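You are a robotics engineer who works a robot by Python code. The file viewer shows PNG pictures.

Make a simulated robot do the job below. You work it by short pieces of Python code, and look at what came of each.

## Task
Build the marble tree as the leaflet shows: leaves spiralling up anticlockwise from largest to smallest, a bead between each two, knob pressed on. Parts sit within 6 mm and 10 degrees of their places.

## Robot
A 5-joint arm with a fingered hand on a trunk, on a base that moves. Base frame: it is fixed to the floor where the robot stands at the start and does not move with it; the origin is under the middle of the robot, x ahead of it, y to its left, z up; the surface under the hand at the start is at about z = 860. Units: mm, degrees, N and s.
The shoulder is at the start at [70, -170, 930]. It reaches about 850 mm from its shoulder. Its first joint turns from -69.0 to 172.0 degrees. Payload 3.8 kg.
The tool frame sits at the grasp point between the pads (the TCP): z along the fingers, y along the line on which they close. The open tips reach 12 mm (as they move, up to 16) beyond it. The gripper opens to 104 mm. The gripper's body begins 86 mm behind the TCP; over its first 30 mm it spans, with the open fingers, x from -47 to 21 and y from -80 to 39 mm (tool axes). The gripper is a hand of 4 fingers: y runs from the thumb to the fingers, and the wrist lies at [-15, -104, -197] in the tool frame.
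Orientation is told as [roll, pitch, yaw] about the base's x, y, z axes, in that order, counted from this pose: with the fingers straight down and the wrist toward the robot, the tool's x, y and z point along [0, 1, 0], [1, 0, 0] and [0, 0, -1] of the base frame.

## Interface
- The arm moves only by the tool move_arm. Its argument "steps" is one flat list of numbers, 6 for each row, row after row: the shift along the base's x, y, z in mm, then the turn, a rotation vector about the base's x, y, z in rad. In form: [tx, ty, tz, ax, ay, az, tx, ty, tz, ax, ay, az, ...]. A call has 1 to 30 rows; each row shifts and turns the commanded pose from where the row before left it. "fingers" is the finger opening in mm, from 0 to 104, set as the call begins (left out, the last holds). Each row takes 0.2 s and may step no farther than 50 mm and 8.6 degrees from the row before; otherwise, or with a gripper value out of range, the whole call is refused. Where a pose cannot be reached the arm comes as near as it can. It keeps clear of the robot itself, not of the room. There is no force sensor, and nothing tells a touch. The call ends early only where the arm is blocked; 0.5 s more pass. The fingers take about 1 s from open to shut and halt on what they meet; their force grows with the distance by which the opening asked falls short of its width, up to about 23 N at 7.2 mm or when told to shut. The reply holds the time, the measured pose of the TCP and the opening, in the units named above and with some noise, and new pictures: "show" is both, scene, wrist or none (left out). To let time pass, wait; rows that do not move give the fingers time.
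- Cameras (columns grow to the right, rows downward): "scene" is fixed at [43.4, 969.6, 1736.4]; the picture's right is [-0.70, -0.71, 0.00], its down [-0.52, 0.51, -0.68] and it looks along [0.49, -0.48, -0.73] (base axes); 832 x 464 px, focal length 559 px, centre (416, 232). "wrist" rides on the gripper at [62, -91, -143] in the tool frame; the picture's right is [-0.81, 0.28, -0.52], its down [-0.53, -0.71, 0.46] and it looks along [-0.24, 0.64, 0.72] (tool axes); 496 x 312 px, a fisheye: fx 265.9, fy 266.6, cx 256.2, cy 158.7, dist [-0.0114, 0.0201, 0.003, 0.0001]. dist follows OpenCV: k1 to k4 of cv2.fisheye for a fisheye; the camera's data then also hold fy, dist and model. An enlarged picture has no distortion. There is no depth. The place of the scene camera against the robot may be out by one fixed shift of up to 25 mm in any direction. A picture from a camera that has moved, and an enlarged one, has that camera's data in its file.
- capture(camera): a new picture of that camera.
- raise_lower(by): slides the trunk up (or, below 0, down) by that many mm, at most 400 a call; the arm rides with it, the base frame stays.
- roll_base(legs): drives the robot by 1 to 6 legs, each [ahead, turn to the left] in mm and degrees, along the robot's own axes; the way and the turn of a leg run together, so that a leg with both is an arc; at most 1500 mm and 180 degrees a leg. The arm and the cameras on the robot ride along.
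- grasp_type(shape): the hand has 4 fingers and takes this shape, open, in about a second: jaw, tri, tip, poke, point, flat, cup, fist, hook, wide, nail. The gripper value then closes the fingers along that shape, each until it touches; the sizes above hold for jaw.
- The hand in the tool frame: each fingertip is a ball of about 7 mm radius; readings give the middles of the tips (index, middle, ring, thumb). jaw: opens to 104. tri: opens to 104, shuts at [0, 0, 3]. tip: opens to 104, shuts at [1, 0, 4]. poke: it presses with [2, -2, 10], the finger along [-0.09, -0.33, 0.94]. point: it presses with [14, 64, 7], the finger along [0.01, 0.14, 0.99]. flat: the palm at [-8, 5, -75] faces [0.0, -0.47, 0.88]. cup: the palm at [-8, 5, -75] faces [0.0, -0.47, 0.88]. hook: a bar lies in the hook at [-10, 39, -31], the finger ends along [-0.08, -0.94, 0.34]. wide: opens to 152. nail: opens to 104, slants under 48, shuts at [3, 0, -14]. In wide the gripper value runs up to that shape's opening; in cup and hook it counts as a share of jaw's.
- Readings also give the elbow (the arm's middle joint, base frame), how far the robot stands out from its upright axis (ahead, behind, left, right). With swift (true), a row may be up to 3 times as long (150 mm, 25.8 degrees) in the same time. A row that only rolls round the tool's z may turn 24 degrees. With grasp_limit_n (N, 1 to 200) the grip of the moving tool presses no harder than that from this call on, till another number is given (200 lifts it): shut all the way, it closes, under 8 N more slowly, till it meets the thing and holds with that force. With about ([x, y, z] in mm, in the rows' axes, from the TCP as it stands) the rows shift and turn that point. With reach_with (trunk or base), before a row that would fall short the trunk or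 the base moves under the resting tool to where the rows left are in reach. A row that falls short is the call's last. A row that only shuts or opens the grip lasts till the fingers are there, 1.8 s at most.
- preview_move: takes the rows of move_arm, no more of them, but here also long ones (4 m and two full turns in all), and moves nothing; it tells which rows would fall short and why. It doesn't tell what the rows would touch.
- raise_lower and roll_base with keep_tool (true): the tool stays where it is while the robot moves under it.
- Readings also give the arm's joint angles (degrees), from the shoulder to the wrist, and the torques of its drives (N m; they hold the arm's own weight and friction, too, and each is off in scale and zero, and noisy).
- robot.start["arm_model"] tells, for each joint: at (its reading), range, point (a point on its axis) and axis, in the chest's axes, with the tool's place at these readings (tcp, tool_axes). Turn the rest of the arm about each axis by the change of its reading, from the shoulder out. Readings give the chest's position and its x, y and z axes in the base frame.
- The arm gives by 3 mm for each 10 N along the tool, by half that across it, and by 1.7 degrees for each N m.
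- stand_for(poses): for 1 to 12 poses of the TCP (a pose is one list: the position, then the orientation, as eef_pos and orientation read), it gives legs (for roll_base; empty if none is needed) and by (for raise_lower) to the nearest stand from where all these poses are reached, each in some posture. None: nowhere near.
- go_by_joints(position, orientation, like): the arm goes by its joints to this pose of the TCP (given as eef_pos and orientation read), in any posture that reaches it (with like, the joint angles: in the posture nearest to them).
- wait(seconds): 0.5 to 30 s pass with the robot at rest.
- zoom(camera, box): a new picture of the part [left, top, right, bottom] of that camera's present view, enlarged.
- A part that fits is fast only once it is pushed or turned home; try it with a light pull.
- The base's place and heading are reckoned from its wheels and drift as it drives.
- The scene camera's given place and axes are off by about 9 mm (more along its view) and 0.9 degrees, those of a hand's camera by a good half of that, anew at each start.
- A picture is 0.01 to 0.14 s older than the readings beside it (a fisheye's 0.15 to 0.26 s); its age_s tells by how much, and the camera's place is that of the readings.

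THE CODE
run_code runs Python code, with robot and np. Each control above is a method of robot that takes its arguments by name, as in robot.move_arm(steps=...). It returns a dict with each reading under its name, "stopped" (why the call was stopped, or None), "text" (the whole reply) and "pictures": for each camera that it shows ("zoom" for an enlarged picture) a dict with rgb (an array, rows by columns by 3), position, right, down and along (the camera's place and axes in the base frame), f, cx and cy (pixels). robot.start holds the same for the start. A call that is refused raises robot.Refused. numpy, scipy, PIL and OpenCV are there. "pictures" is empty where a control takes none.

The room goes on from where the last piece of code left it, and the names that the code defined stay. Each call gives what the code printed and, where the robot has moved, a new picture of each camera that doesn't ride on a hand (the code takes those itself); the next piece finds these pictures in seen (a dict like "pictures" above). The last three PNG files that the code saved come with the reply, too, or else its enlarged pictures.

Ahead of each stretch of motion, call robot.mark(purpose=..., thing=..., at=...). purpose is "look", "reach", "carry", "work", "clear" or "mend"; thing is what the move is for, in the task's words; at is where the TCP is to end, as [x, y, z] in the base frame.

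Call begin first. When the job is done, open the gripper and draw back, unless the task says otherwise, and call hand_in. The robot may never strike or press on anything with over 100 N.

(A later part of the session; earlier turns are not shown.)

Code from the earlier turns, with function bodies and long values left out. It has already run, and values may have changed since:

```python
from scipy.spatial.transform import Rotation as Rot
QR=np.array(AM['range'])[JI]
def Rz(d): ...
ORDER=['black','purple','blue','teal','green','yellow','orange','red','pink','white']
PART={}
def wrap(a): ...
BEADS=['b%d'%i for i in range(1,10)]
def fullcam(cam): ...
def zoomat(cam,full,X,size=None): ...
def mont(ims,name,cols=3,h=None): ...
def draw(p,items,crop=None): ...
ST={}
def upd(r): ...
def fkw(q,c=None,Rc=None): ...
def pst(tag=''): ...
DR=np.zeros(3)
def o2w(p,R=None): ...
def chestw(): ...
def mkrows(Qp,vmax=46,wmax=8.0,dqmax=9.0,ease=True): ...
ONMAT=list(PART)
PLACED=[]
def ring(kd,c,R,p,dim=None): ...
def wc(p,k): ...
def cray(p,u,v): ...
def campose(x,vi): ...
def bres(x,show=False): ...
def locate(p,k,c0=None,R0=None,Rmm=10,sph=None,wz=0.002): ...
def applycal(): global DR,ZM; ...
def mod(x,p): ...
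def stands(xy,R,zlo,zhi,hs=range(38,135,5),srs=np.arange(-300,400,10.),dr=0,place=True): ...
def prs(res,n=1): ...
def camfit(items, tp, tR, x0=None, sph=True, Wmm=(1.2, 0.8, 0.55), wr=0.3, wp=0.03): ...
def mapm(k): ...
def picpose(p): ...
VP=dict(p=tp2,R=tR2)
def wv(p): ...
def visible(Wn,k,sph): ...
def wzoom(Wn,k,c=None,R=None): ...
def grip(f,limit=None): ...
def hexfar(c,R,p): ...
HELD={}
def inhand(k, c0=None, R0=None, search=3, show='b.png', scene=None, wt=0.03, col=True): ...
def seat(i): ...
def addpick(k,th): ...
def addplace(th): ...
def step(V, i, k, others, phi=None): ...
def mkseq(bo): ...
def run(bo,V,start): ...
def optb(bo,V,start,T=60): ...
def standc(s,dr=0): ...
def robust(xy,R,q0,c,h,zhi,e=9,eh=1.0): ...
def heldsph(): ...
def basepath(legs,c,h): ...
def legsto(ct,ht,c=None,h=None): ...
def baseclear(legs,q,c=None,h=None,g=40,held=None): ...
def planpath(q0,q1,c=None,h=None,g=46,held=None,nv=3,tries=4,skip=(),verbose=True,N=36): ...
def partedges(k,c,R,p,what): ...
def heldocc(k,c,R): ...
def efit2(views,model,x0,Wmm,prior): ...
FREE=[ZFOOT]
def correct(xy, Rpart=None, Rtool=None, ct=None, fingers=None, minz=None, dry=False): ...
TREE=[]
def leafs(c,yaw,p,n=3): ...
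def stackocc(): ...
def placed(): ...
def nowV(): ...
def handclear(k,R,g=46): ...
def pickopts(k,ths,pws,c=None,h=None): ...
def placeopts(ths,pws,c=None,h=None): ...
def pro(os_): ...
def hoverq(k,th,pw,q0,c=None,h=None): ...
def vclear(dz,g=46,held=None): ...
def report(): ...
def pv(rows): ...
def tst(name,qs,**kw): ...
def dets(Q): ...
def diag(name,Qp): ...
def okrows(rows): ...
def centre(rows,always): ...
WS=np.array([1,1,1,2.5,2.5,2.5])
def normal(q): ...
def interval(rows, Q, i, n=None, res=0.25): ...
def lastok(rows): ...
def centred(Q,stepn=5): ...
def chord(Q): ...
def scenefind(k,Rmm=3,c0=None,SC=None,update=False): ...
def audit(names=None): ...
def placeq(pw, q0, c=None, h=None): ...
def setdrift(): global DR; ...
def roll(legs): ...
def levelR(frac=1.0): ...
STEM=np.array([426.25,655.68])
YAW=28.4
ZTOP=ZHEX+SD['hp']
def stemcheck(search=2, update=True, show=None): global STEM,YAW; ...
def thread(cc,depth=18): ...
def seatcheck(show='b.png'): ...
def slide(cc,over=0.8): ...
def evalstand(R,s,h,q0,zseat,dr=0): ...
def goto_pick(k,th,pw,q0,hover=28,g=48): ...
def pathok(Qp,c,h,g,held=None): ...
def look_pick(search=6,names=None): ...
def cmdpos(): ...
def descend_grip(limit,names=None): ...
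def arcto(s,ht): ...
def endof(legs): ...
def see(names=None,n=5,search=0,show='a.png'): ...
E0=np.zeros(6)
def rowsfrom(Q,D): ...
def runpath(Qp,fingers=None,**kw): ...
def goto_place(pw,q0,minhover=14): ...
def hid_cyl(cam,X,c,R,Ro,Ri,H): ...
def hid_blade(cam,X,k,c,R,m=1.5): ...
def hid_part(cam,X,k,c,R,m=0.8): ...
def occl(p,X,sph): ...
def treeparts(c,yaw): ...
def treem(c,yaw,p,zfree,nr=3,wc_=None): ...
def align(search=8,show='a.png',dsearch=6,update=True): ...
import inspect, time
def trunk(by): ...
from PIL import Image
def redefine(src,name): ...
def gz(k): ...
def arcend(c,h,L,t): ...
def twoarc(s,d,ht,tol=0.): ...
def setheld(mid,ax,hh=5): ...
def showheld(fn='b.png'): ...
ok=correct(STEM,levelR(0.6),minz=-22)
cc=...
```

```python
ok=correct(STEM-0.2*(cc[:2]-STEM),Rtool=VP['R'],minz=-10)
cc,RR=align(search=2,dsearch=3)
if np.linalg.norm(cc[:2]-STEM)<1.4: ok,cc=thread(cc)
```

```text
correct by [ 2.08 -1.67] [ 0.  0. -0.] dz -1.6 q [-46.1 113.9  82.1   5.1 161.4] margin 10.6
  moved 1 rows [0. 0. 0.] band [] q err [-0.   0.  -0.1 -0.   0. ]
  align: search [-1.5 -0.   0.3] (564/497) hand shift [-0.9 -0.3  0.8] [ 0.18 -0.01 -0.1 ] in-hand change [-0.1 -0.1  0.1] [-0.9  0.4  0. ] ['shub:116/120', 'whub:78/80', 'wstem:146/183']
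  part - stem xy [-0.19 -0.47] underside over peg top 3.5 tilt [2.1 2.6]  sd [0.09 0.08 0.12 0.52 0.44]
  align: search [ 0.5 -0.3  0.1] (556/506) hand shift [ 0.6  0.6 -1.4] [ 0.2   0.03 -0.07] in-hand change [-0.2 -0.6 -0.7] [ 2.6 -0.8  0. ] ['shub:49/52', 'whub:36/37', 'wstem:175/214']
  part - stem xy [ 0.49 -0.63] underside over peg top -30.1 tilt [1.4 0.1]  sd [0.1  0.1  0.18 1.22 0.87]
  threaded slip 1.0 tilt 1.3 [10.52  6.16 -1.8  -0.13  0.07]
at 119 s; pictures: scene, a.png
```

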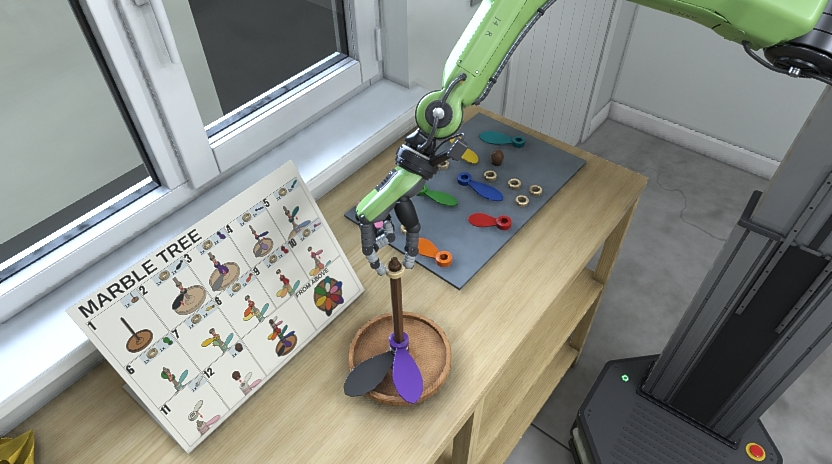

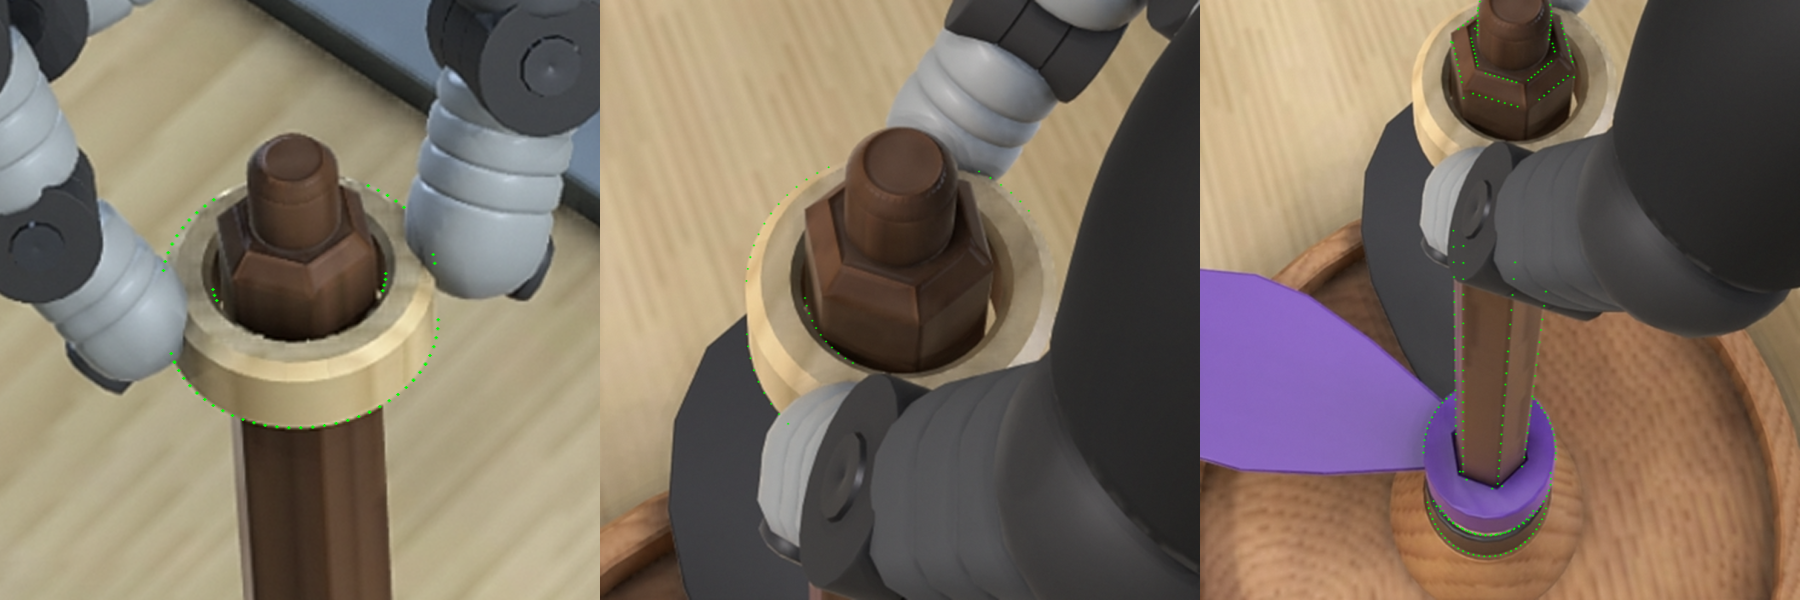

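```python
def finish(cc,g=46):
    k=HELD['k']; cl=vclear(-(cc[2]-FREE[0]+0.8),ST['g']+4)
    if cl['table'].min()<10 or cl['tree'].min()<-2.5 or cl['stem'].min()<-1: print('  WAY DOWN NOT CLEAR'); return False
    gap=slide(cc)
    if gap>2.2: print('  NOT SEATED'); return False
    robot.mark(purpose="clear",thing=(k+' leaf' if k in ORDER else 'bead'),at=VP['p'].round().tolist())
    grip(g); gap=seatcheck()
    if abs(gap)<1.2: FREE[0]+=gap*0.7
    placed(); stemcheck(); print('  stack top',round(FREE[0],1)); return True
ok=finish(cc,44)
audit()
```

```text
{'table': (70, 1.0), 'wall': (131, 1.0), 'parts': (182, 1.0), 'stem': (4, 0.0), 'tree': (0, 1.0)}
  slid [420.9 655.5 948.1] [ 9.99  6.49 -2.04 -0.13  0.13] 22.1
  gap over seat 2.40 [ 0.03 -0.06] ['s:62/68']
  NOT SEATED
  audit: blue 0.7 (36%), teal 0.3 (50%), green 0.2 (55%), yellow 0.3 (26%), orange 0.3 (52%), red 0.4 (85%), pink 0.2 (97%), white 0.6 (81%), b2 0.2 (83%), b3 0.3 (86%), b4 0.2 (83%), b5 0.2 (53%), b6 0.4 (43%), b7 0.3 (84%), b8 0.3 (48%)
at 121 s; pictures: scene, b.png
```

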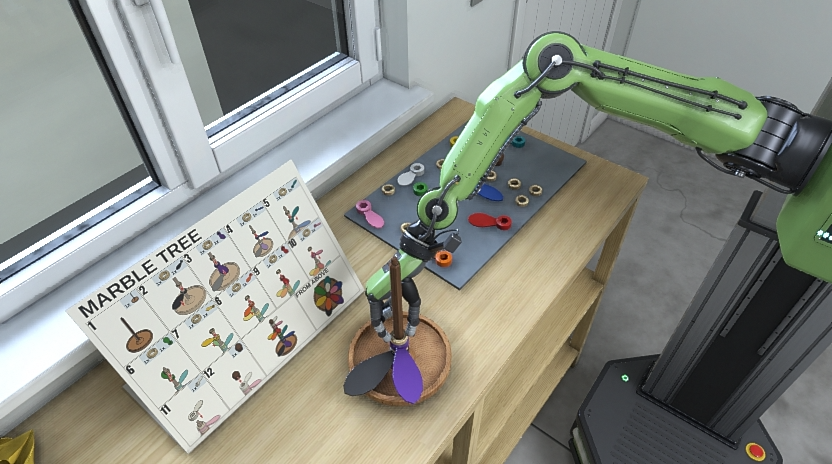

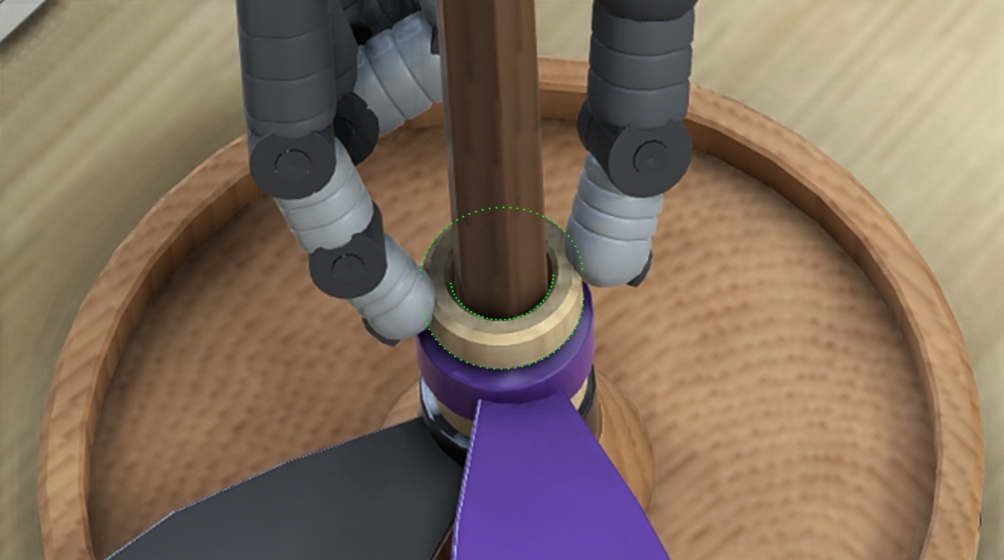

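```python
def release(g=46):
    k=HELD['k']; robot.mark(purpose="clear",thing=(k+' leaf' if k in ORDER else 'bead'),at=VP['p'].round().tolist())
    grip(g); gap=seatcheck()
    if abs(gap)<1.2: FREE[0]+=gap*0.8
    else: print('  CHECK SEAT')
    placed(); stemcheck(); print('  stack top',round(FREE[0],1)); return True
def finish(cc,g=46,over=1.4):
    k=HELD['k']; cl=vclear(-(cc[2]-FREE[0]+0.8),ST['g']+4)
    if cl['table'].min()<10 or cl['tree'].min()<-2.5 or cl['stem'].min()<-1: print('  WAY DOWN NOT CLEAR'); return False
    gap=slide(cc,over)
    if gap>3: print('  NOT SEATED'); return False
    return release(g)
release(44)
print({k:(PART[k]['p'].round(1),round(PART[k].get('beta',0),1),PART[k].get('L'),PART[k].get('W')) for k in ONMAT})
```

```text
gap over seat 1.78 [-0.17 -0.26] ['s:70/76']
  CHECK SEAT
  stem moved by [0.07 0.03 0.12] ['s:125/136']
  stack top 948.9
{'blue': (array([668.9, 210.3]), np.float64(-175.1), np.float64(110.32550685966395), np.float64(23.108108049100718)), 'teal': (array([665.3,   7.2]), np.float64(25.9), np.float64(103.4177904531885), np.float64(22.054558729609212)), 'green': (array([717.8, 310.3]), np.float64(-164.5), np.float64(98.23311845829451), np.float64(21.282243583990738)), 'yellow': (array([777.3, 118.9]), np.float64(163.7), np.float64(92.18754522640222), np.float64(20.46370170478529)), 'orange': (array([530.8, 429.8]), np.float64(3.9), np.float64(86.20803954623392), np.float64(19.236270225957146)), 'red': (array([508.8, 260.2]), np.float64(32.1), np.float64(79.75425511496697), np.float64(18.33688412240093)), 'pink': (array([766.3, 444.1]), np.float64(170.1), np.float64(73.86901301130385), np.float64(17.374718088232903)), 'white': (array([773.1, 265. ]), np.float64(96.5), np.float64(68.25878389189737), np.float64(16.796693194234784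)), 'b2': (array([523.8, 124.7]), 0, None, None), 'b3': (array([524.7, 174.8]), 0, None, None), 'b4': (array([573.2, 140.6]), 0, None, None), 'b5': (array([632.8, 157.9]), 0, None, None), 'b6': (array([744.3, 206.7]), 0, None, None), 'b7': (array([771.7, 363.1]), 0, None, None), 'b8': (array([648.7, 420.3]), 0, None, None), 'knob': (array([655.3, 104.7]), 0, None, None)}
at 123 s; pictures: scene, b.png
```

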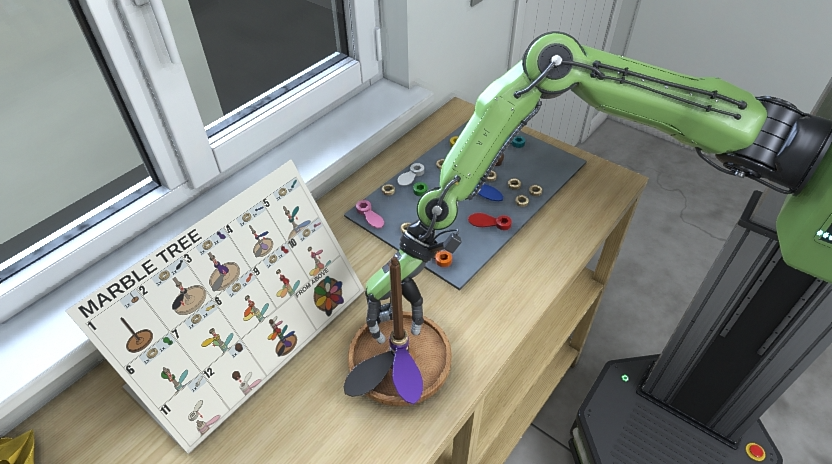

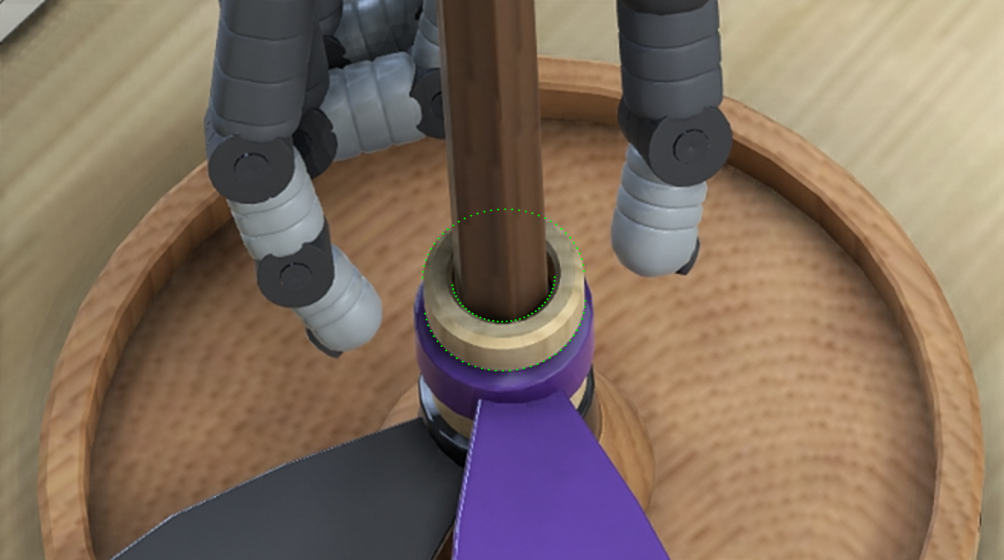

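```python
FREE[0]+=1.0; k_,R_=TREE[-1][0],TREE[-1][2]; TREE[-1]=(k_,TREE[-1][1]+[0,0,1.0],R_); PLACED[-1]=(PLACED[-1][0],None,FREE[0])
def leafopts(k,ths,pws,c1=None,h1=None,c2=None,h2=None):
    turn=YAW+60*(1+ORDER.index(k))-PART[k]['beta']; out=[]
    for o in pickopts(k,ths,pws,c1,h1):
        for p in placeopts([o['th']],[(o['pw']+turn)%360],c2 if c2 is not None else c1,h2 if h2 is not None else h1):
            print('  th',o['th'],'al %.0f'%wrap(PART[k]['beta']-o['pw']),'pick psi',o['pw'],o['q'].round(),'z',round(o['z']),'c %.2f mar %d hc %.0f'%(o['c'],o['mar'],o['hc']),'| place psi %.0f'%p['pw'],p['q'].round(),'z',round(p['z']),'c %.2f mar %d'%(p['c'],p['mar'])); out.append((o,p))
    return out
_=leafopts('blue',[27,30,35],range(36,100,5))
```

```text
th 27 al 149 pick psi 36 [-31.  51.  17.  46. 111.] z 1430 c 0.76 mar 14 hc 12 | place psi 60 [ 127.   36.   20. -101.   10.] z 957 c 1.05 mar 13
  th 27 al 149 pick psi 36 [-31.  51.  17.  46. 111.] z 1430 c 0.76 mar 14 hc 12 | place psi 60 [-48. 116.  83.   1. 162.] z 1449 c 0.81 mar 10
  th 27 al 144 pick psi 41 [-34.  53.  18.  49. 110.] z 1411 c 0.79 mar 16 hc 12 | place psi 65 [-46. 115.  81.   7. 157.] z 1435 c 0.90 mar 14
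  th 27 al 139 pick psi 46 [-37.  55.  19.  53. 109.] z 1392 c 0.85 mar 16 hc 12 | place psi 70 [-45. 115.  78.  14. 154.] z 1419 c 1.00 mar 18
  th 27 al 134 pick psi 51 [-39.  57.  19.  58. 108.] z 1372 c 0.91 mar 17 hc 12 | place psi 75 [-43. 116.  75.  21. 151.] z 1400 c 1.12 mar 21
  th 27 al 129 pick psi 56 [-41.  59.  19.  62. 107.] z 1350 c 0.98 mar 16 hc 12 | place psi 80 [-42. 116.  71.  29. 148.] z 1377 c 1.29 mar 23
  th 27 al 124 pick psi 61 [-43.  61.  18.  67. 106.] z 1328 c 1.06 mar 15 hc 13 | place psi 85 [-40. 118.  67.  37. 146.] z 1346 c 1.58 mar 25
  th 27 al 124 pick psi 61 [-43.  61.  18.  67. 106.] z 1328 c 1.06 mar 15 hc 13 | place psi 85 [-34. 135.  29.  78. 164.] z 1062 c 1.62 mar 7
  th 30 al 149 pick psi 36 [-30.  51.  13.  51. 112.] z 1417 c 0.77 mar 11 hc 11 | place psi 60 [131.  36.  14. -98.  11.] z 950 c 1.14 mar 11
  th 30 al 149 pick psi 36 [-30.  51.  13.  51. 112.] z 1417 c 0.77 mar 11 hc 11 | place psi 60 [-45. 114.  83.   3. 161.] z 1438 c 0.88 mar 11
  th 30 al 144 pick psi 41 [-33.  53.  15.  54. 112.] z 1398 c 0.82 mar 12 hc 11 | place psi 65 [-44. 113.  80.  10. 157.] z 1423 c 0.98 mar 14
  th 30 al 139 pick psi 46 [-36.  55.  15.  58. 111.] z 1377 c 0.88 mar 13 hc 12 | place psi 70 [-42. 114.  77.  17. 154.] z 1406 c 1.08 mar 18
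  th 30 al 134 pick psi 51 [-38.  58.  16.  63. 110.] z 1355 c 0.96 mar 13 hc 12 | place psi 75 [-41. 114.  74.  24. 151.] z 1385 c 1.23 mar 20
  th 30 al 129 pick psi 56 [-41.  60.  15.  68. 109.] z 1332 c 1.05 mar 13 hc 12 | place psi 80 [-39. 116.  70.  32. 149.] z 1358 c 1.45 mar 22
at 123 s; pictures: none, as the robot has not moved
```

```python
ok=goto_pick('blue',28,55,[-41,59,18,63,108],hover=28,g=48)
if ok:
    pst(); look_pick()
    Wn=wv(fullcam('wrist')); p=zoomat('wrist',Wn,np.r_[STEM,925],120)
    if p is not None: Image.fromarray(p['rgb']).save('c.png')
```

```text
hover q [-40.6  58.9  17.7  63.1 108. ] trunk by 154
{'table': (70, 0.0), 'wall': (132, 0.0), 'parts': (184, 0.0), 'stem': (12, 0.0), 'tree': (4, 0.0)}
  path 14 rows, 547 mm (straight 539), worst penalty 0.1 {'table': (32, 1.0), 'wall': (86, 0.95), 'parts': (21, 1.0), 'stem': (12, 0.0), 'tree': (120, 0.17)}
STOPPED None ['row 11 (row 11: the arm is stretched; short by 32.0 mm and 3.0 degrees)'] [[(0.6, 4.2), (0.6, 4.2), (-0.6, 4.2), (0.0, 4.2)]]
at 128 s; pictures: scene
```

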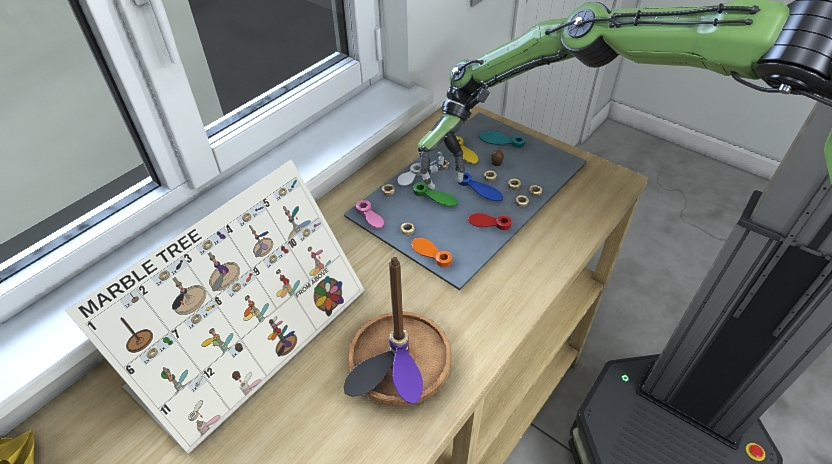

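```python
pst(); print(QR)
```

```text
t 127.8 tcp [637.6 314.4 947.5] psi 62.1 th 34.1 lev -4.8 q [-45.9  69.1  34.   58.1 119.6] chest [  -4.5   32.8 1373.6] h 98.85 g 46.9 | fk err [0.4 0.7 1.3] [-0.  -0.1 -0.1] stopped None
[[ -66.  170.]
 [ -23.  147.]
 [   2.  144.]
 [-115.  115.]
 [-172.  172.]]
at 128 s; pictures: none, as the robot has not moved
```

```python
print(ST['r']['text'][:1500])
q1,zc=hoverq('blue',28,55,[-41,59,18,63,108]); c,h=chestw(); print(q1,c[2]-zc)
Qp=planpath(ST['q'],q1,c,h,g=48)
rows,Q=mkrows(Qp,vmax=30,wmax=5,dqmax=6); print(len(rows),chord(Q).round(2)); print(Q.round(1))
E0[:]=0; E0[:3]=np.clip(fkw(Q[0])[0]-cmdpos(),-4,4)*0.8; print(E0)
rr,e=centred(Q,1); print(e)
```

```text
time_s: 127.8
eef_pos: [637.6, 314.4, 947.5]
orientation: [34.1, 4.8, 62.1]
grip_width: 46.9
shape: tip
fingertips: [[0.8, 30.7, 3.9], [-9.6, -3.6, -47.3], [-25.1, -6.9, -56.4], [0.0, -31.7, 3.6]]
joint angles: [-45.9, 69.1, 0.0, 34.0, 0.0, 58.1, 119.6]
joint torques: [-2.71, 8.82, -1.23, -2.18, -0.07, 0.47, 0.14]
elbow: [480.1, 111.5, 1267.0]
out of reach, approached as far as the arm can: row 11 (row 11: the arm is stretched; short by 32.0 mm and 3.0 degrees)
joints allow a turn about the tool's z of: [0.0, 0.0]
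trunk travel left (down, up): [-827.0, 113.0]
robot x, y, heading: [-3.6, 29.5, 98.8]
stands out: [272.0, 272.0, 309.0, 774.0]
chest position: [-4.5, 32.8, 1373.6]
chest axes: [[-0.1538, 0.9881, -0.0005], [-0.9881, -0.1538, 0.0005], [0.0004, 0.0006, 1.0]]
[-40.58850526  58.78266133  17.81805951  62.99355533 107.80665581] 23.39648584630595
  path 5 rows, 111 mm (straight 111), worst penalty 0.0 {'table': (27, 1.0), 'wall': (87, 0.85), 'parts': (17, 1.0), 'stem': (375, 0.0), 'tree': (296, 0.0)}
6 [-0.02 -0.1  -0.1  -0.11 -0.04 -0.01]
[[-45.9  69.1  34.   58.1 119.6]
 [-45.6  68.   32.5  58.8 118.4]
 [-44.6  65.6  29.   60.3 115.8]
 [-43.7  63.2  25.2  61.7 113.2]
 [-42.6  61.   21.3  63.  110.6]
 [-41.3  59.5  18.9  63.1 108.7]
 [-40.6  58.8  17.8  63.  107.8]]
[-1.43228881 -2.42260618  0.99219256  0.          0.          0.        ]
[(0.6, 4.2), (0.3, 3.6), (0.3, 4.2), (-0.3, 4.2), (-0.9, 4.2)]
at 128 s; pictures: scene
```

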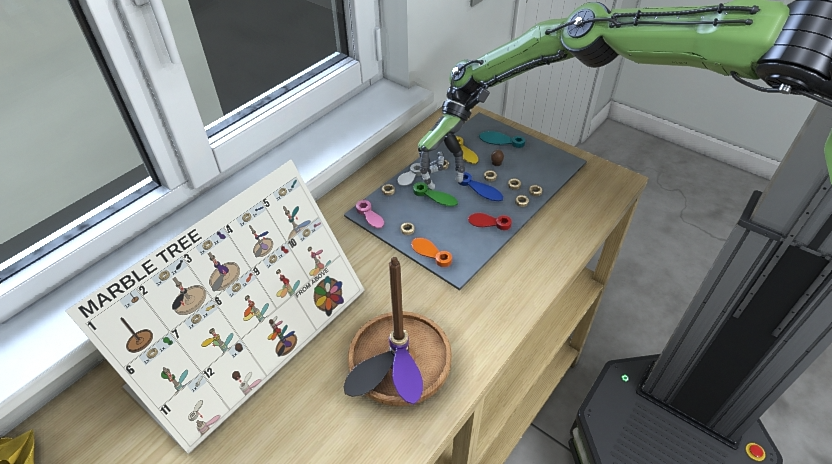

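```python
redefine(inspect.getsource(centred).replace("while abs(b-a)>0.7","while abs(b-a)>0.35"),'centred')
redefine(inspect.getsource(runpath).replace("(1,.87,.75,.65)","(1,.87,.75,.65,.56)").replace("max()<0.9","max()<0.45").replace("centred(Q[a_:b_+1],4)","centred(Q[a_:b_+1],2)"),'runpath')
Qp=planpath(ST['q'],q1,c,h,g=48)
ok=pathok(Qp,c,h,48) and runpath(Qp,fingers=48)
if ok:
    pst(); look_pick()
    Wn=wv(fullcam('wrist')); p=zoomat('wrist',Wn,np.r_[STEM,925],120)
    if p is not None: Image.fromarray(p['rgb']).save('c.png')
```

```text
path 5 rows, 111 mm (straight 111), worst penalty 0.0 {'table': (27, 1.0), 'wall': (87, 0.85), 'parts': (17, 1.0), 'stem': (375, 0.0), 'tree': (296, 0.0)}
  moved 5 rows [-1.4 -2.4  1. ] band [[0.8, 0.3, -0.4]] q err [ 0.2 -0.2  0.1 -0.5 -0.4]
 t 129.4 tcp [667.9 214.8 906.2] psi 55.7 th 27.7 lev 0.2 q [-40.4  58.6  17.9  62.5 107.4] chest [  -5.6   32.5 1375.9] h 98.85 g 46.9 | fk err [ 1.1 -0.2  0.5] [ 0. -0. -0.] stopped None
  see shift [ 1.24 -0.21 -0.03] [0.07 0.   0.06] ['blue:21/37', 'b5:113/113', 'red:102/133', 'b7:92/110', 'green:94/103', 'b8:101/107'] sd [0.05 0.04 0.09] spread 1.2
  drift [ 0.7   3.25 -0.76] base s,d,h 36 1 98.1 residual [ 0.7 -0.2 -0. ]
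  target vs map [-0.2  1.2 -0.7] yaw 0.1 {'n': 83, 'inl': 0.93, 'med': 0.059}
  pinch - part [ 0.77 -0.61 23.41] along closing line 0.1 across -1.0 level 0.3
at 129 s; pictures: scene, a.png, b.png, c.png
```

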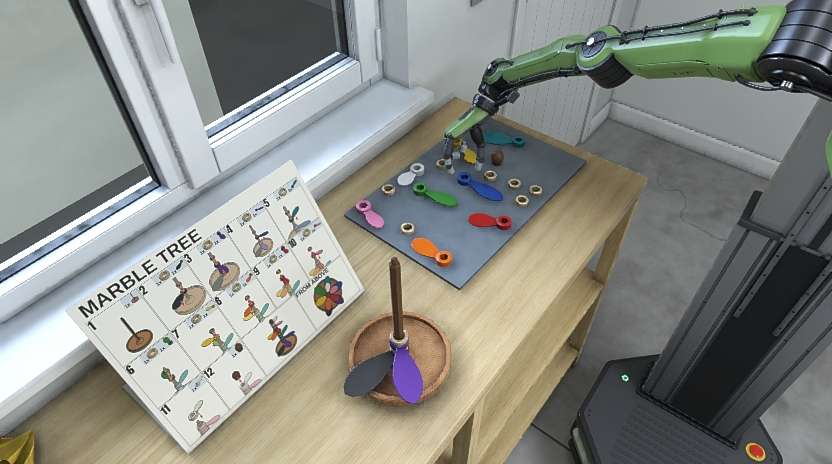

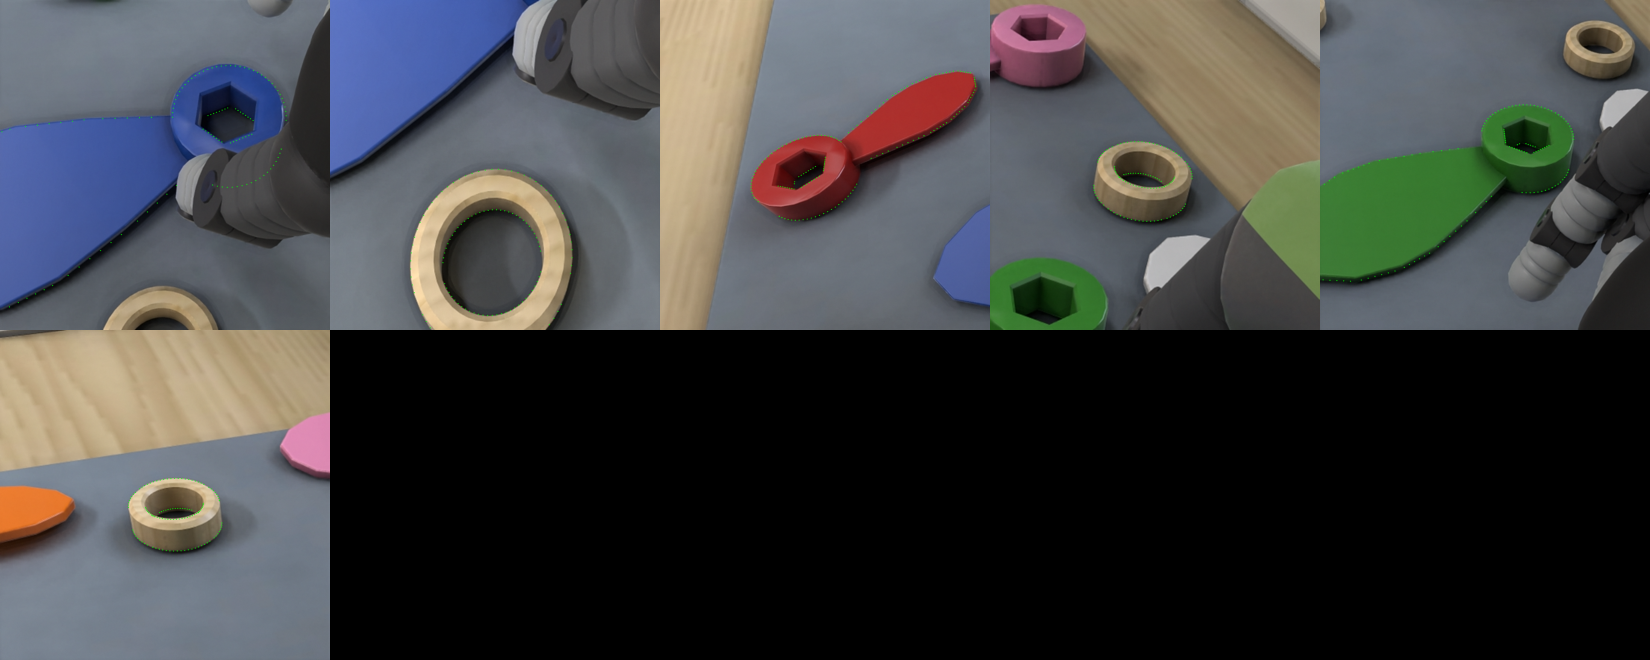

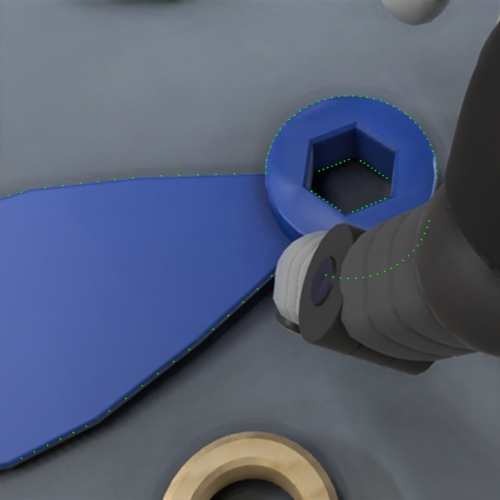

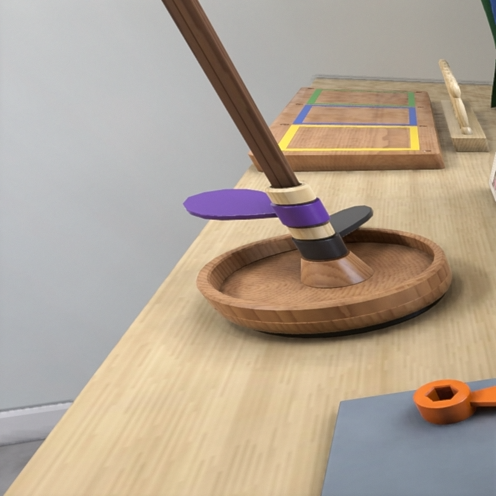

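```python
p=zoomat('wrist',Wn,np.r_[STEM,925],45); Image.fromarray(p['rgb']).save('c.png')
ok=descend_grip(20); print(ok)
```

```text
pinch - part [ 0.77 -0.61 23.41] along closing line 0.1 across -1.0 level 0.3
  see shift [0.9  0.18 0.22] [0.35 0.15 0.03] ['blue:36/52', 'b5:119/119', 'red:90/140', 'b3:132/132', 'green:65/96', 'b7:97/107'] sd [0.03 0.03 0.08] spread 0.5
  pinch - part [ 1.67 -0.42 -0.77] along closing line 0.6 across -1.6 level 0.3
  width 27.8 tips gap 29.5
  in hand blue middle [2.45 1.1  6.69] axis [ 0.513  0.01  -0.858] change [-0.05 -0.59  1.1  -0.14 -0.01  3.78] world c [668.9 213.  870. ] tilt [-2.2  1.9] yaw -171.3 {'n': 136, 'inl': 0.93, 'med': 0.048}
True
at 132 s; pictures: scene, c.png, b.png
```

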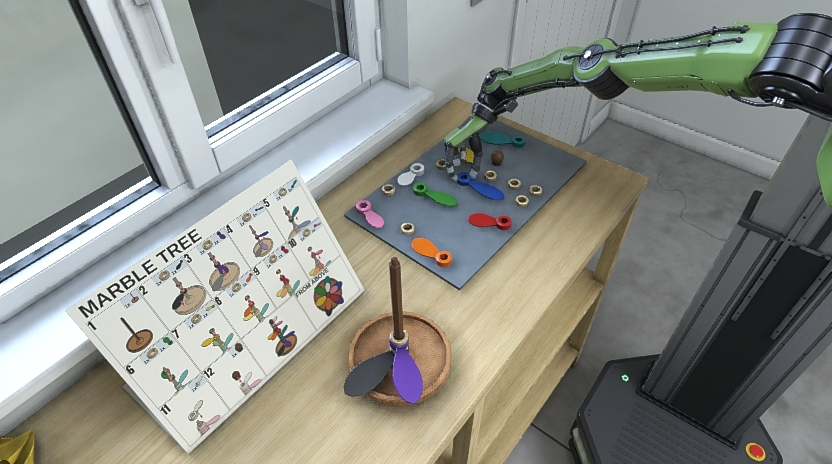

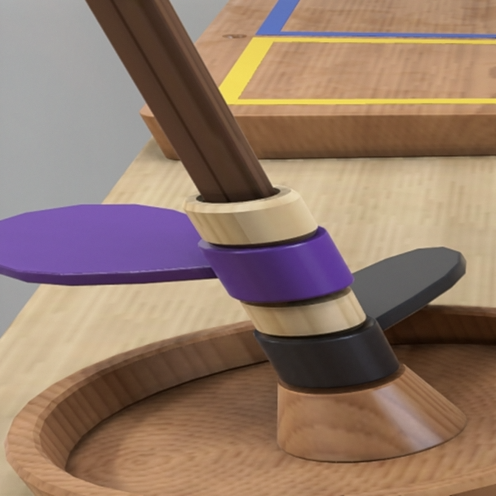

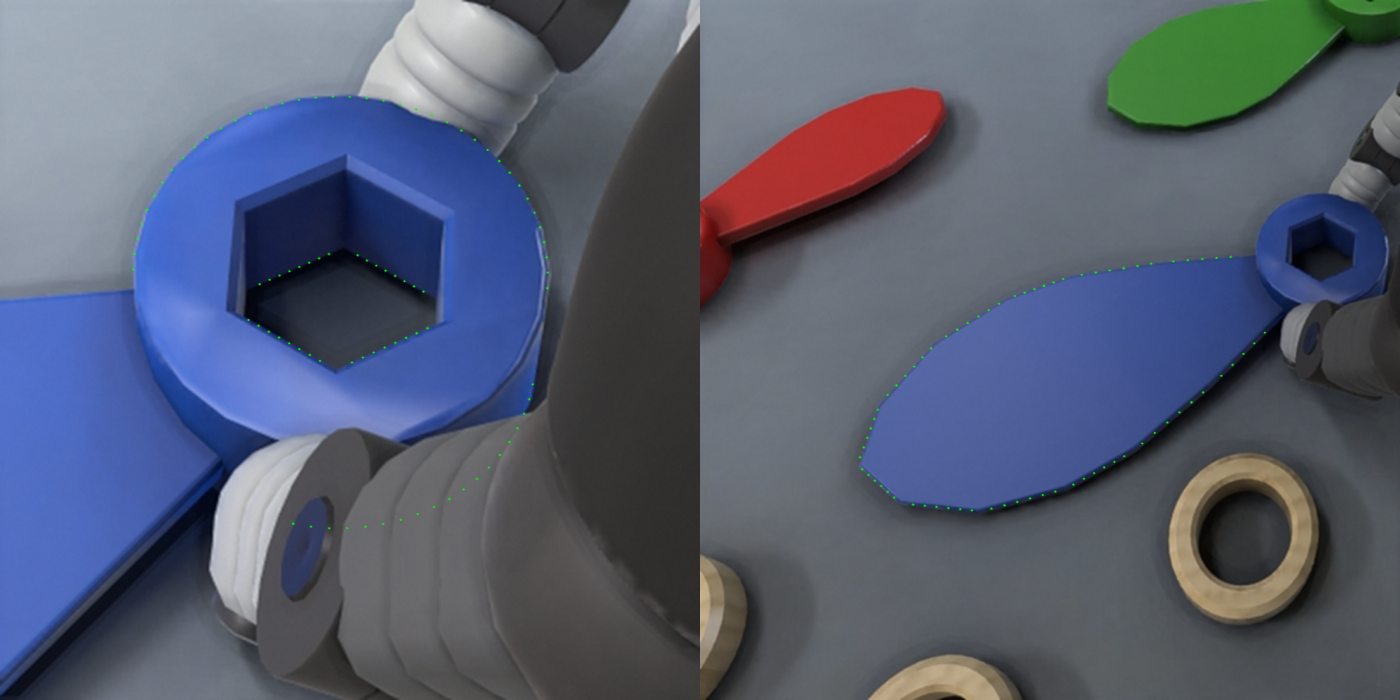

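```python
def lift_for(pw,q0,extra=28,c=None,h=None,minlift=25):
    k=HELD['k']
    if k in ONMAT: ONMAT.remove(k)
    q2,zc,Rt=placeq(pw,q0,c,h); print('  place q',q2.round(1),'chest',round(zc),'now',round(chestw()[0][2]))
    robot.mark(purpose="carry",thing=(k+' leaf' if k in ORDER else 'bead' if k in BEADS else 'knob'),at=[*STEM.round().tolist(),round(FREE[0]+10)])
    dz=max(min(zc+extra,1485)-chestw()[0][2],minlift); trunk(dz); print('  lifted %.0f, tips gap %.1f'%(dz,ST['tips'][0,1]-ST['tips'][3,1]-14)); return q2
q2=lift_for(None,[-42,115,74,22,151])
info=inhand('blue',search=2,wt=0.05)
print(placeq(None,q2)[:2],chestw())
```

```text
place q [-40.  112.9  73.7  24.7 150.2] chest 1376 now 1351
  lifted 53, tips gap 29.5
  in hand blue middle [3.01 1.35 6.84] axis [ 0.512 -0.    -0.859] change [ 0.01 -0.22  0.14  0.49 -0.23  1.2 ] world c [668.6 213.6 923. ] tilt [-2.4  1.3] yaw -170.1 {'n': 135, 'inl': 0.98, 'med': 0.046}
(array([-40.70379234, 113.21783748,  74.31966602,  23.37493166, 151.42133921]), np.float64(1380.8065843879908)) (array([  -3.57423499,   35.51374979, 1404.5       ]), np.float64(98.08915856836292))
at 133 s; pictures: scene, b.png
```

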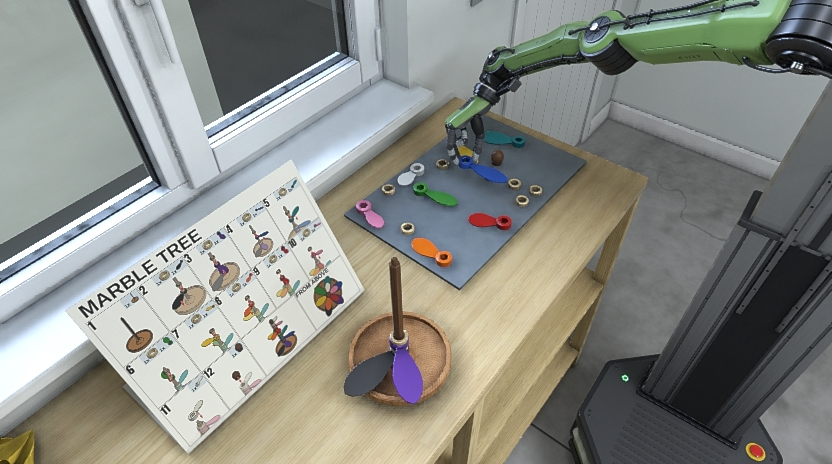

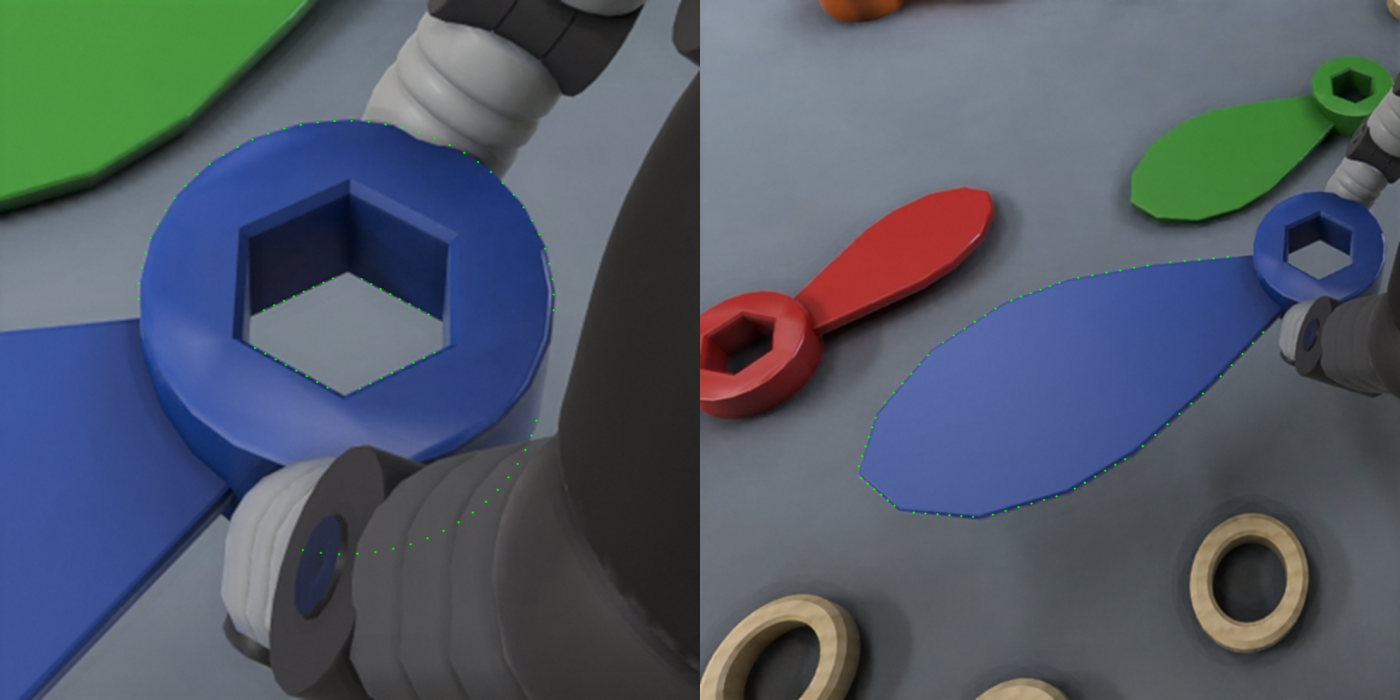

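```python
print(ST['tips'][[0,3]])
ok=goto_place(None,q2)
if ok: pst(); print(ST['tips'][[0,3]]); cc,RR=align(search=8)
```

```text
[[  2.1  22.7   3.6]
 [  0.6 -20.8   2.8]]
  place q [-40.7 113.2  74.3  23.4 151.4] hover 24
  path 15 rows, 581 mm (straight 562), worst penalty 0.2 {'table': (33, 0.0), 'wall': (94, 0.0), 'parts': (38, 0.0), 'stem': (13, 1.0), 'tree': (199, 0.63)}
STOPPED None ["row 8 (row 8: the arm can't take that pose from this posture; short by 23.0 mm and 1.0 degrees)"] [[(0.2, 4.2), (0.2, 3.9), (-0.3, 4.2), (0.5, 4.2), (-0.9, 4.2), (0.3, 3.9), (1.1, 4.2), (0.3, 4.2)]]
at 136 s; pictures: scene
```

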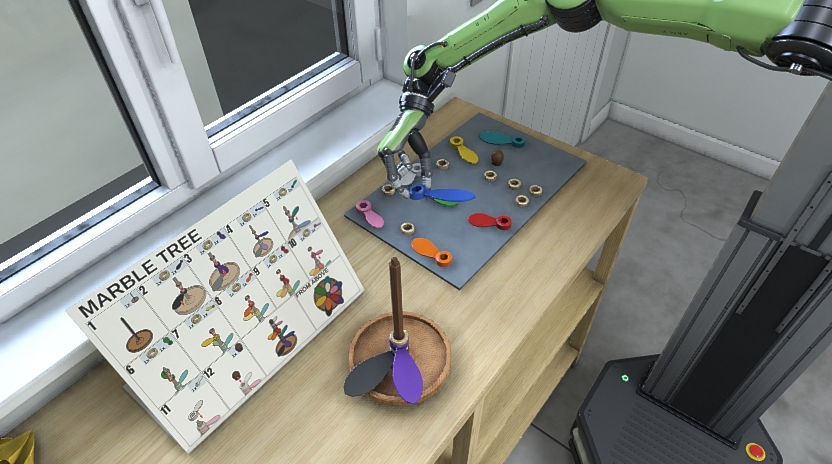

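```python
pst(); print(ST['r']['text'][:1200])
q2,zc,Rt=placeq(None,q2); c,h=chestw(); print(q2,c[2]-zc)
Qp=planpath(ST['q'],q2,g=32,held=heldsph())
rows,Q=mkrows(Qp); print(len(rows),chord(Q).round(2))
E0[:]=0; E0[:3]=np.clip(fkw(Q[0])[0]-cmdpos(),-4,4)*0.8; print(E0)
n=len(rows); N=[normal(q) for q in Q[1:]]; Wn_=np.array([1,1,1,143,143,143])
for i in range(1,n):
    if (N[i]*Wn_)@(N[i-1]*Wn_)<0: N[i]=-N[i]
N=np.array(N); print(np.c_[N[:,:3],np.degrees(N[:,3:])].round(2),WS)
for i in range(n):
    s=''
    for e in np.arange(-4,4.1,.25):
        cur=np.zeros(i+1); cur[i]=e
        s+='#' if lastok(rowsfrom(Q[:i+2],N[:i+1]*cur[:,None])) else '.'
    print(i,s)
for top in (2,3,4,6,10):
    cur=np.linspace(0,top,n); print(top,pv(rowsfrom(Q,N*cur[:,None]))[:150])
```

```text
t 136.0 tcp [ 567.   470.  1070.4] psi 74.2 th 40.5 lev -2.1 q [-41.7  84.   48.   55.4 129.4] chest [  -5.1   33.  1402.8] h 98.85 g 27.0 | fk err [ 0.5 -0.7  1.4] [ 0. -0. -0.] stopped None
time_s: 136.0
eef_pos: [567.0, 470.0, 1070.4]
orientation: [40.5, 2.1, 74.2]
grip_width: 27.0
shape: tip
fingertips: [[2.4, 20.4, 4.1], [-8.5, -2.9, -58.3], [-24.6, -5.3, -66.1], [1.6, -20.9, 3.0]]
joint angles: [-41.7, 84.0, 0.0, 48.0, 0.0, 55.4, 129.4]
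joint torques: [3.29, 9.75, -1.23, -1.52, -0.07, 0.31, 0.15]
elbow: [485.9, 177.8, 1356.1]
out of reach, approached as far as the arm can: row 8 (row 8: the arm can't take that pose from this posture; short by 23.0 mm and 1.0 degrees)
joints allow a turn about the tool's z of: [0.0, 0.0]
trunk travel left (down, up): [-856.0, 84.0]
robot x, y, heading: [-3.6, 29.5, 98.8]
stands out: [385.0, 272.0, 309.0, 766.0]
chest position: [-5.1, 33.0, 1402.8]
chest axes: [[-0.1538, 0.9881, 0.0], [-0.9881, -0.1538, 0.0004], [0.0004, 0.0001, 1.0]]
[-40.73021081 113.03784503  74.38465357  23.29954632 151.23971739] 20.697420673914166
  path 8 rows, 267 mm (straight 259), worst penalty 0.0 {'table': (179, 0.0), 'wall': (128, 0.13), 'parts': (169, 0.0), 'stem': (10, 1.0), 'tree': (184, 0.45)}
8 [-0.06 -0.29 -0.3  -0.29 -0.29 -0.27 -0.04 -0.01]
[-1.62406345 -0.56863388  2.90929856  0.          0.          0.        ]
[[ 0.36  0.33 -0.28 -0.05  0.22  0.24]
 [ 0.33  0.38 -0.28 -0.05  0.22  0.24]
 [ 0.29  0.43 -0.28 -0.05  0.22  0.23]
 [ 0.26  0.47 -0.28 -0.04  0.22  0.23]
 [ 0.22  0.51 -0.26 -0.03  0.21  0.23]
 [ 0.17  0.54 -0.27  0.    0.22  0.22]
 [ 0.14  0.54 -0.29  0.03  0.22  0.21]
 [ 0.12  0.54 -0.3   0.04  0.23  0.21]] [1.  1.  1.  2.5 2.5 2.5]
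0 ..............################...
1 ...........#################.....
2 ........#################........
3 .........#################.......
4 ............#################....
5 ............#################....
6 ...........################......
7 ........#################........
2 every row is in reach
3 would fall short: row 8 (row 8: the arm can't take that pose from this posture; short by 10.0 mm and 1.0 degrees; no clear posture reaches the last po
4 would fall short: row 7 (row 7: the arm can't take that pose from this posture; short by 21.0 mm and 2.0 degrees; no clear posture reaches the last po
6 would fall short: row 4, 8 (row 4: the arm can't take that pose from this posture; short by 11.0 mm and 0.0 degrees; no clear posture reaches the last
10 would fall short: row 3, 8 (row 3: the arm can't take that pose from this posture; short by 23.0 mm and 1.0 degrees; no clear posture reaches the last
at 136 s; pictures: scene
```

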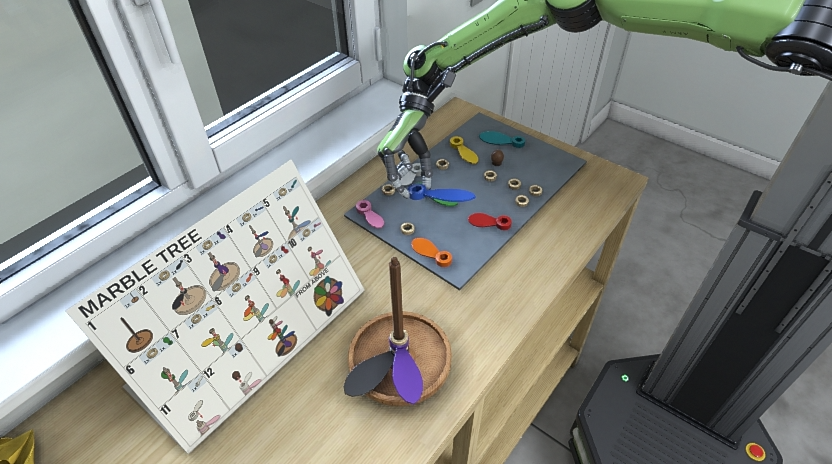

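```python
def centred2(Q):
    n=len(Q)-1; N=[normal(q) for q in Q[1:]]; Wn_=np.array([1,1,1,143,143,143])
    for i in range(1,n):
        if (N[i]*Wn_)@(N[i-1]*Wn_)<0: N[i]=-N[i]
    N=np.array(N); ee=[]
    for i in range(n):
        ok=lambda e: lastok(rowsfrom(Q[:i+2],N[:i+1]*np.array(ee+[e])[:,None]))
        for e0 in (ee[-1] if ee else 0)+np.array([0,1.5,-1.5,3,-3,5,-5]):
            if ok(e0): break
        else: print('  no band at row',i); return None,None
        out=[]
        for s in (-1,1):
            a,b=e0,e0+s*4.8
            while abs(b-a)>0.16:
                m=(a+b)/2
                if ok(m): a=m
                else: b=m
            out.append((a+b)/2)
        ee.append(float(np.mean(out)))
    ee=np.array(ee); mar=[]
    for s in (-1,1):
        a,b=0,2.4
        while b-a>0.16:
            m=(a+b)/2
            if lastok(rowsfrom(Q,N*(ee+s*m)[:,None])): a=m
            else: b=m
        mar.append(a)
    ee=ee+(mar[1]-mar[0])/2*np.r_[np.ones(n-1),0]
    return rowsfrom(Q,N*ee[:,None]),(round(float(np.mean(mar)),2),round(float(np.abs(ee).max()),1))
def runpath(Qp,fingers=None,again=2,**kw):
    for f in (1,.87,.75,.65,.56):
        rows,Q=mkrows(Qp,vmax=43*f,wmax=7.8*f,dqmax=10*f)
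        if np.abs(chord(Q)).max()<0.45: break
    p0,R0=fkw(Qp[0]); n=len(rows); cuts=np.linspace(0,n,(n-1)//30+2).round().astype(int); offs=[]
    for a_,b_ in zip(cuts[:-1],cuts[1:]):
        rr=rows[a_:b_]; E0[:]=0
        if n>4: E0[:3]=np.clip(fkw(Q[a_])[0]-cmdpos(),-4,4)*0.8
        if n>4 or not okrows(rr): rr,e=centred2(Q[a_:b_+1]); offs.append(e)
        if rr is None or not okrows(rr): print('PREVIEW',offs,pv(rows[a_:b_] if rr is None else rr)); return False
        if n<=4: rr=np.vstack([rr,np.zeros((1,6))])
        a=dict(steps=rr.ravel().tolist(),**kw)
        if fingers is not None: a['fingers']=fingers
        r=upd(robot.move_arm(**a)); short=[k for k in r if k.startswith('out of reach')]
        if r['stopped'] or short:
            print('STOPPED',r['stopped'],[r[k] for k in short],offs); pf,Rf=fkw(ST['q']); VP['p'],VP['R']=o2w((pf+ST['p'])/2,ST['R'])
            j=np.argmin(np.abs(Qp-ST['q']).max(1)); dev=np.abs(Qp[j]-ST['q']).max()
            if r['stopped'] or not again or dev>3 or j>len(Qp)-3: return False
            print('  going on along the same path, deviation %.1f'%dev)
            rest=Qp[j:]+np.outer(np.linspace(1,0,len(Qp)-j),ST['q']-Qp[j]); return runpath(rest,fingers,again-1,**kw)
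    A=Rz(DR[2]); p1,R1=fkw(Qp[-1]); dR=A@R1@R0.T@A.T
    if n>4: pf,Rf=fkw(ST['q']); VP['p'],VP['R']=o2w((pf+ST['p'])/2,ST['R'])
    else: VP['p']=VP['p']+A@(p1-p0); VP['R']=dR@VP['R']
    print('  moved',n,'rows',E0[:3].round(1),'margin',offs,'q err',(ST['q']-Qp[-1]).round(1)); return True
inhand('blue',search=2,wt=0.05,show=None)
ok=goto_place(None,q2)
if ok: pst(); print(ST['tips'][[0,3]]); cc,RR=align(search=8)
```

```text
in hand blue middle [3.76 1.44 7.42] axis [ 0.496  0.012 -0.868] change [ 0.16  0.17  0.04 -0.74  1.24 -1.94] world c [ 565.3  469.5 1059.6] tilt [11.1 -0.4] yaw -153.5 {'n': 136, 'inl': 1.0, 'med': 0.056}
  place q [-40.5 113.3  73.6  24.7 149.2] hover 24
  path 8 rows, 268 mm (straight 260), worst penalty 0.0 {'table': (179, 0.0), 'wall': (128, 0.13), 'parts': (168, 0.0), 'stem': (13, 1.0), 'tree': (186, 0.44)}
  moved 9 rows [-1.6 -0.6  2.9] margin [(1.87, 1.5)] q err [-0.2  0.1  0.1 -0.1  0.4]
 t 138.3 tcp [ 422.6  653.6 1183.5] psi 76.2 th 29.7 lev 0.4 q [-40.7 113.4  73.7  24.6 149.6] chest [  -5.3   33.1 1402.8] h 98.84 g 26.6 | fk err [-0.  -1.2  0.3] [-0.  -0.1  0. ] stopped None
[[  2.4  20.4   4.1]
 [  2.2 -19.8   2.6]]
  align: search [-2.7 -0.5 -0.2] (682/641) hand shift [-1.5  2.   2.3] [ 0.57  0.14 -0.02] in-hand change [ 0.1 -0.2 -0.4] [ 0.5 -0.1 -0.2] ['shub:84/86', 'whub:65/66', 'wstem:136/195', 'sblade:60/63', 'wblade:68/70']
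  part - stem xy [-2.22  1.13] underside over peg top 25.9 tilt [-0.  -0.2] yaw off -0.5 sd [0.14 0.16 0.23 0.21 0.21]
at 138 s; pictures: scene, a.png
```

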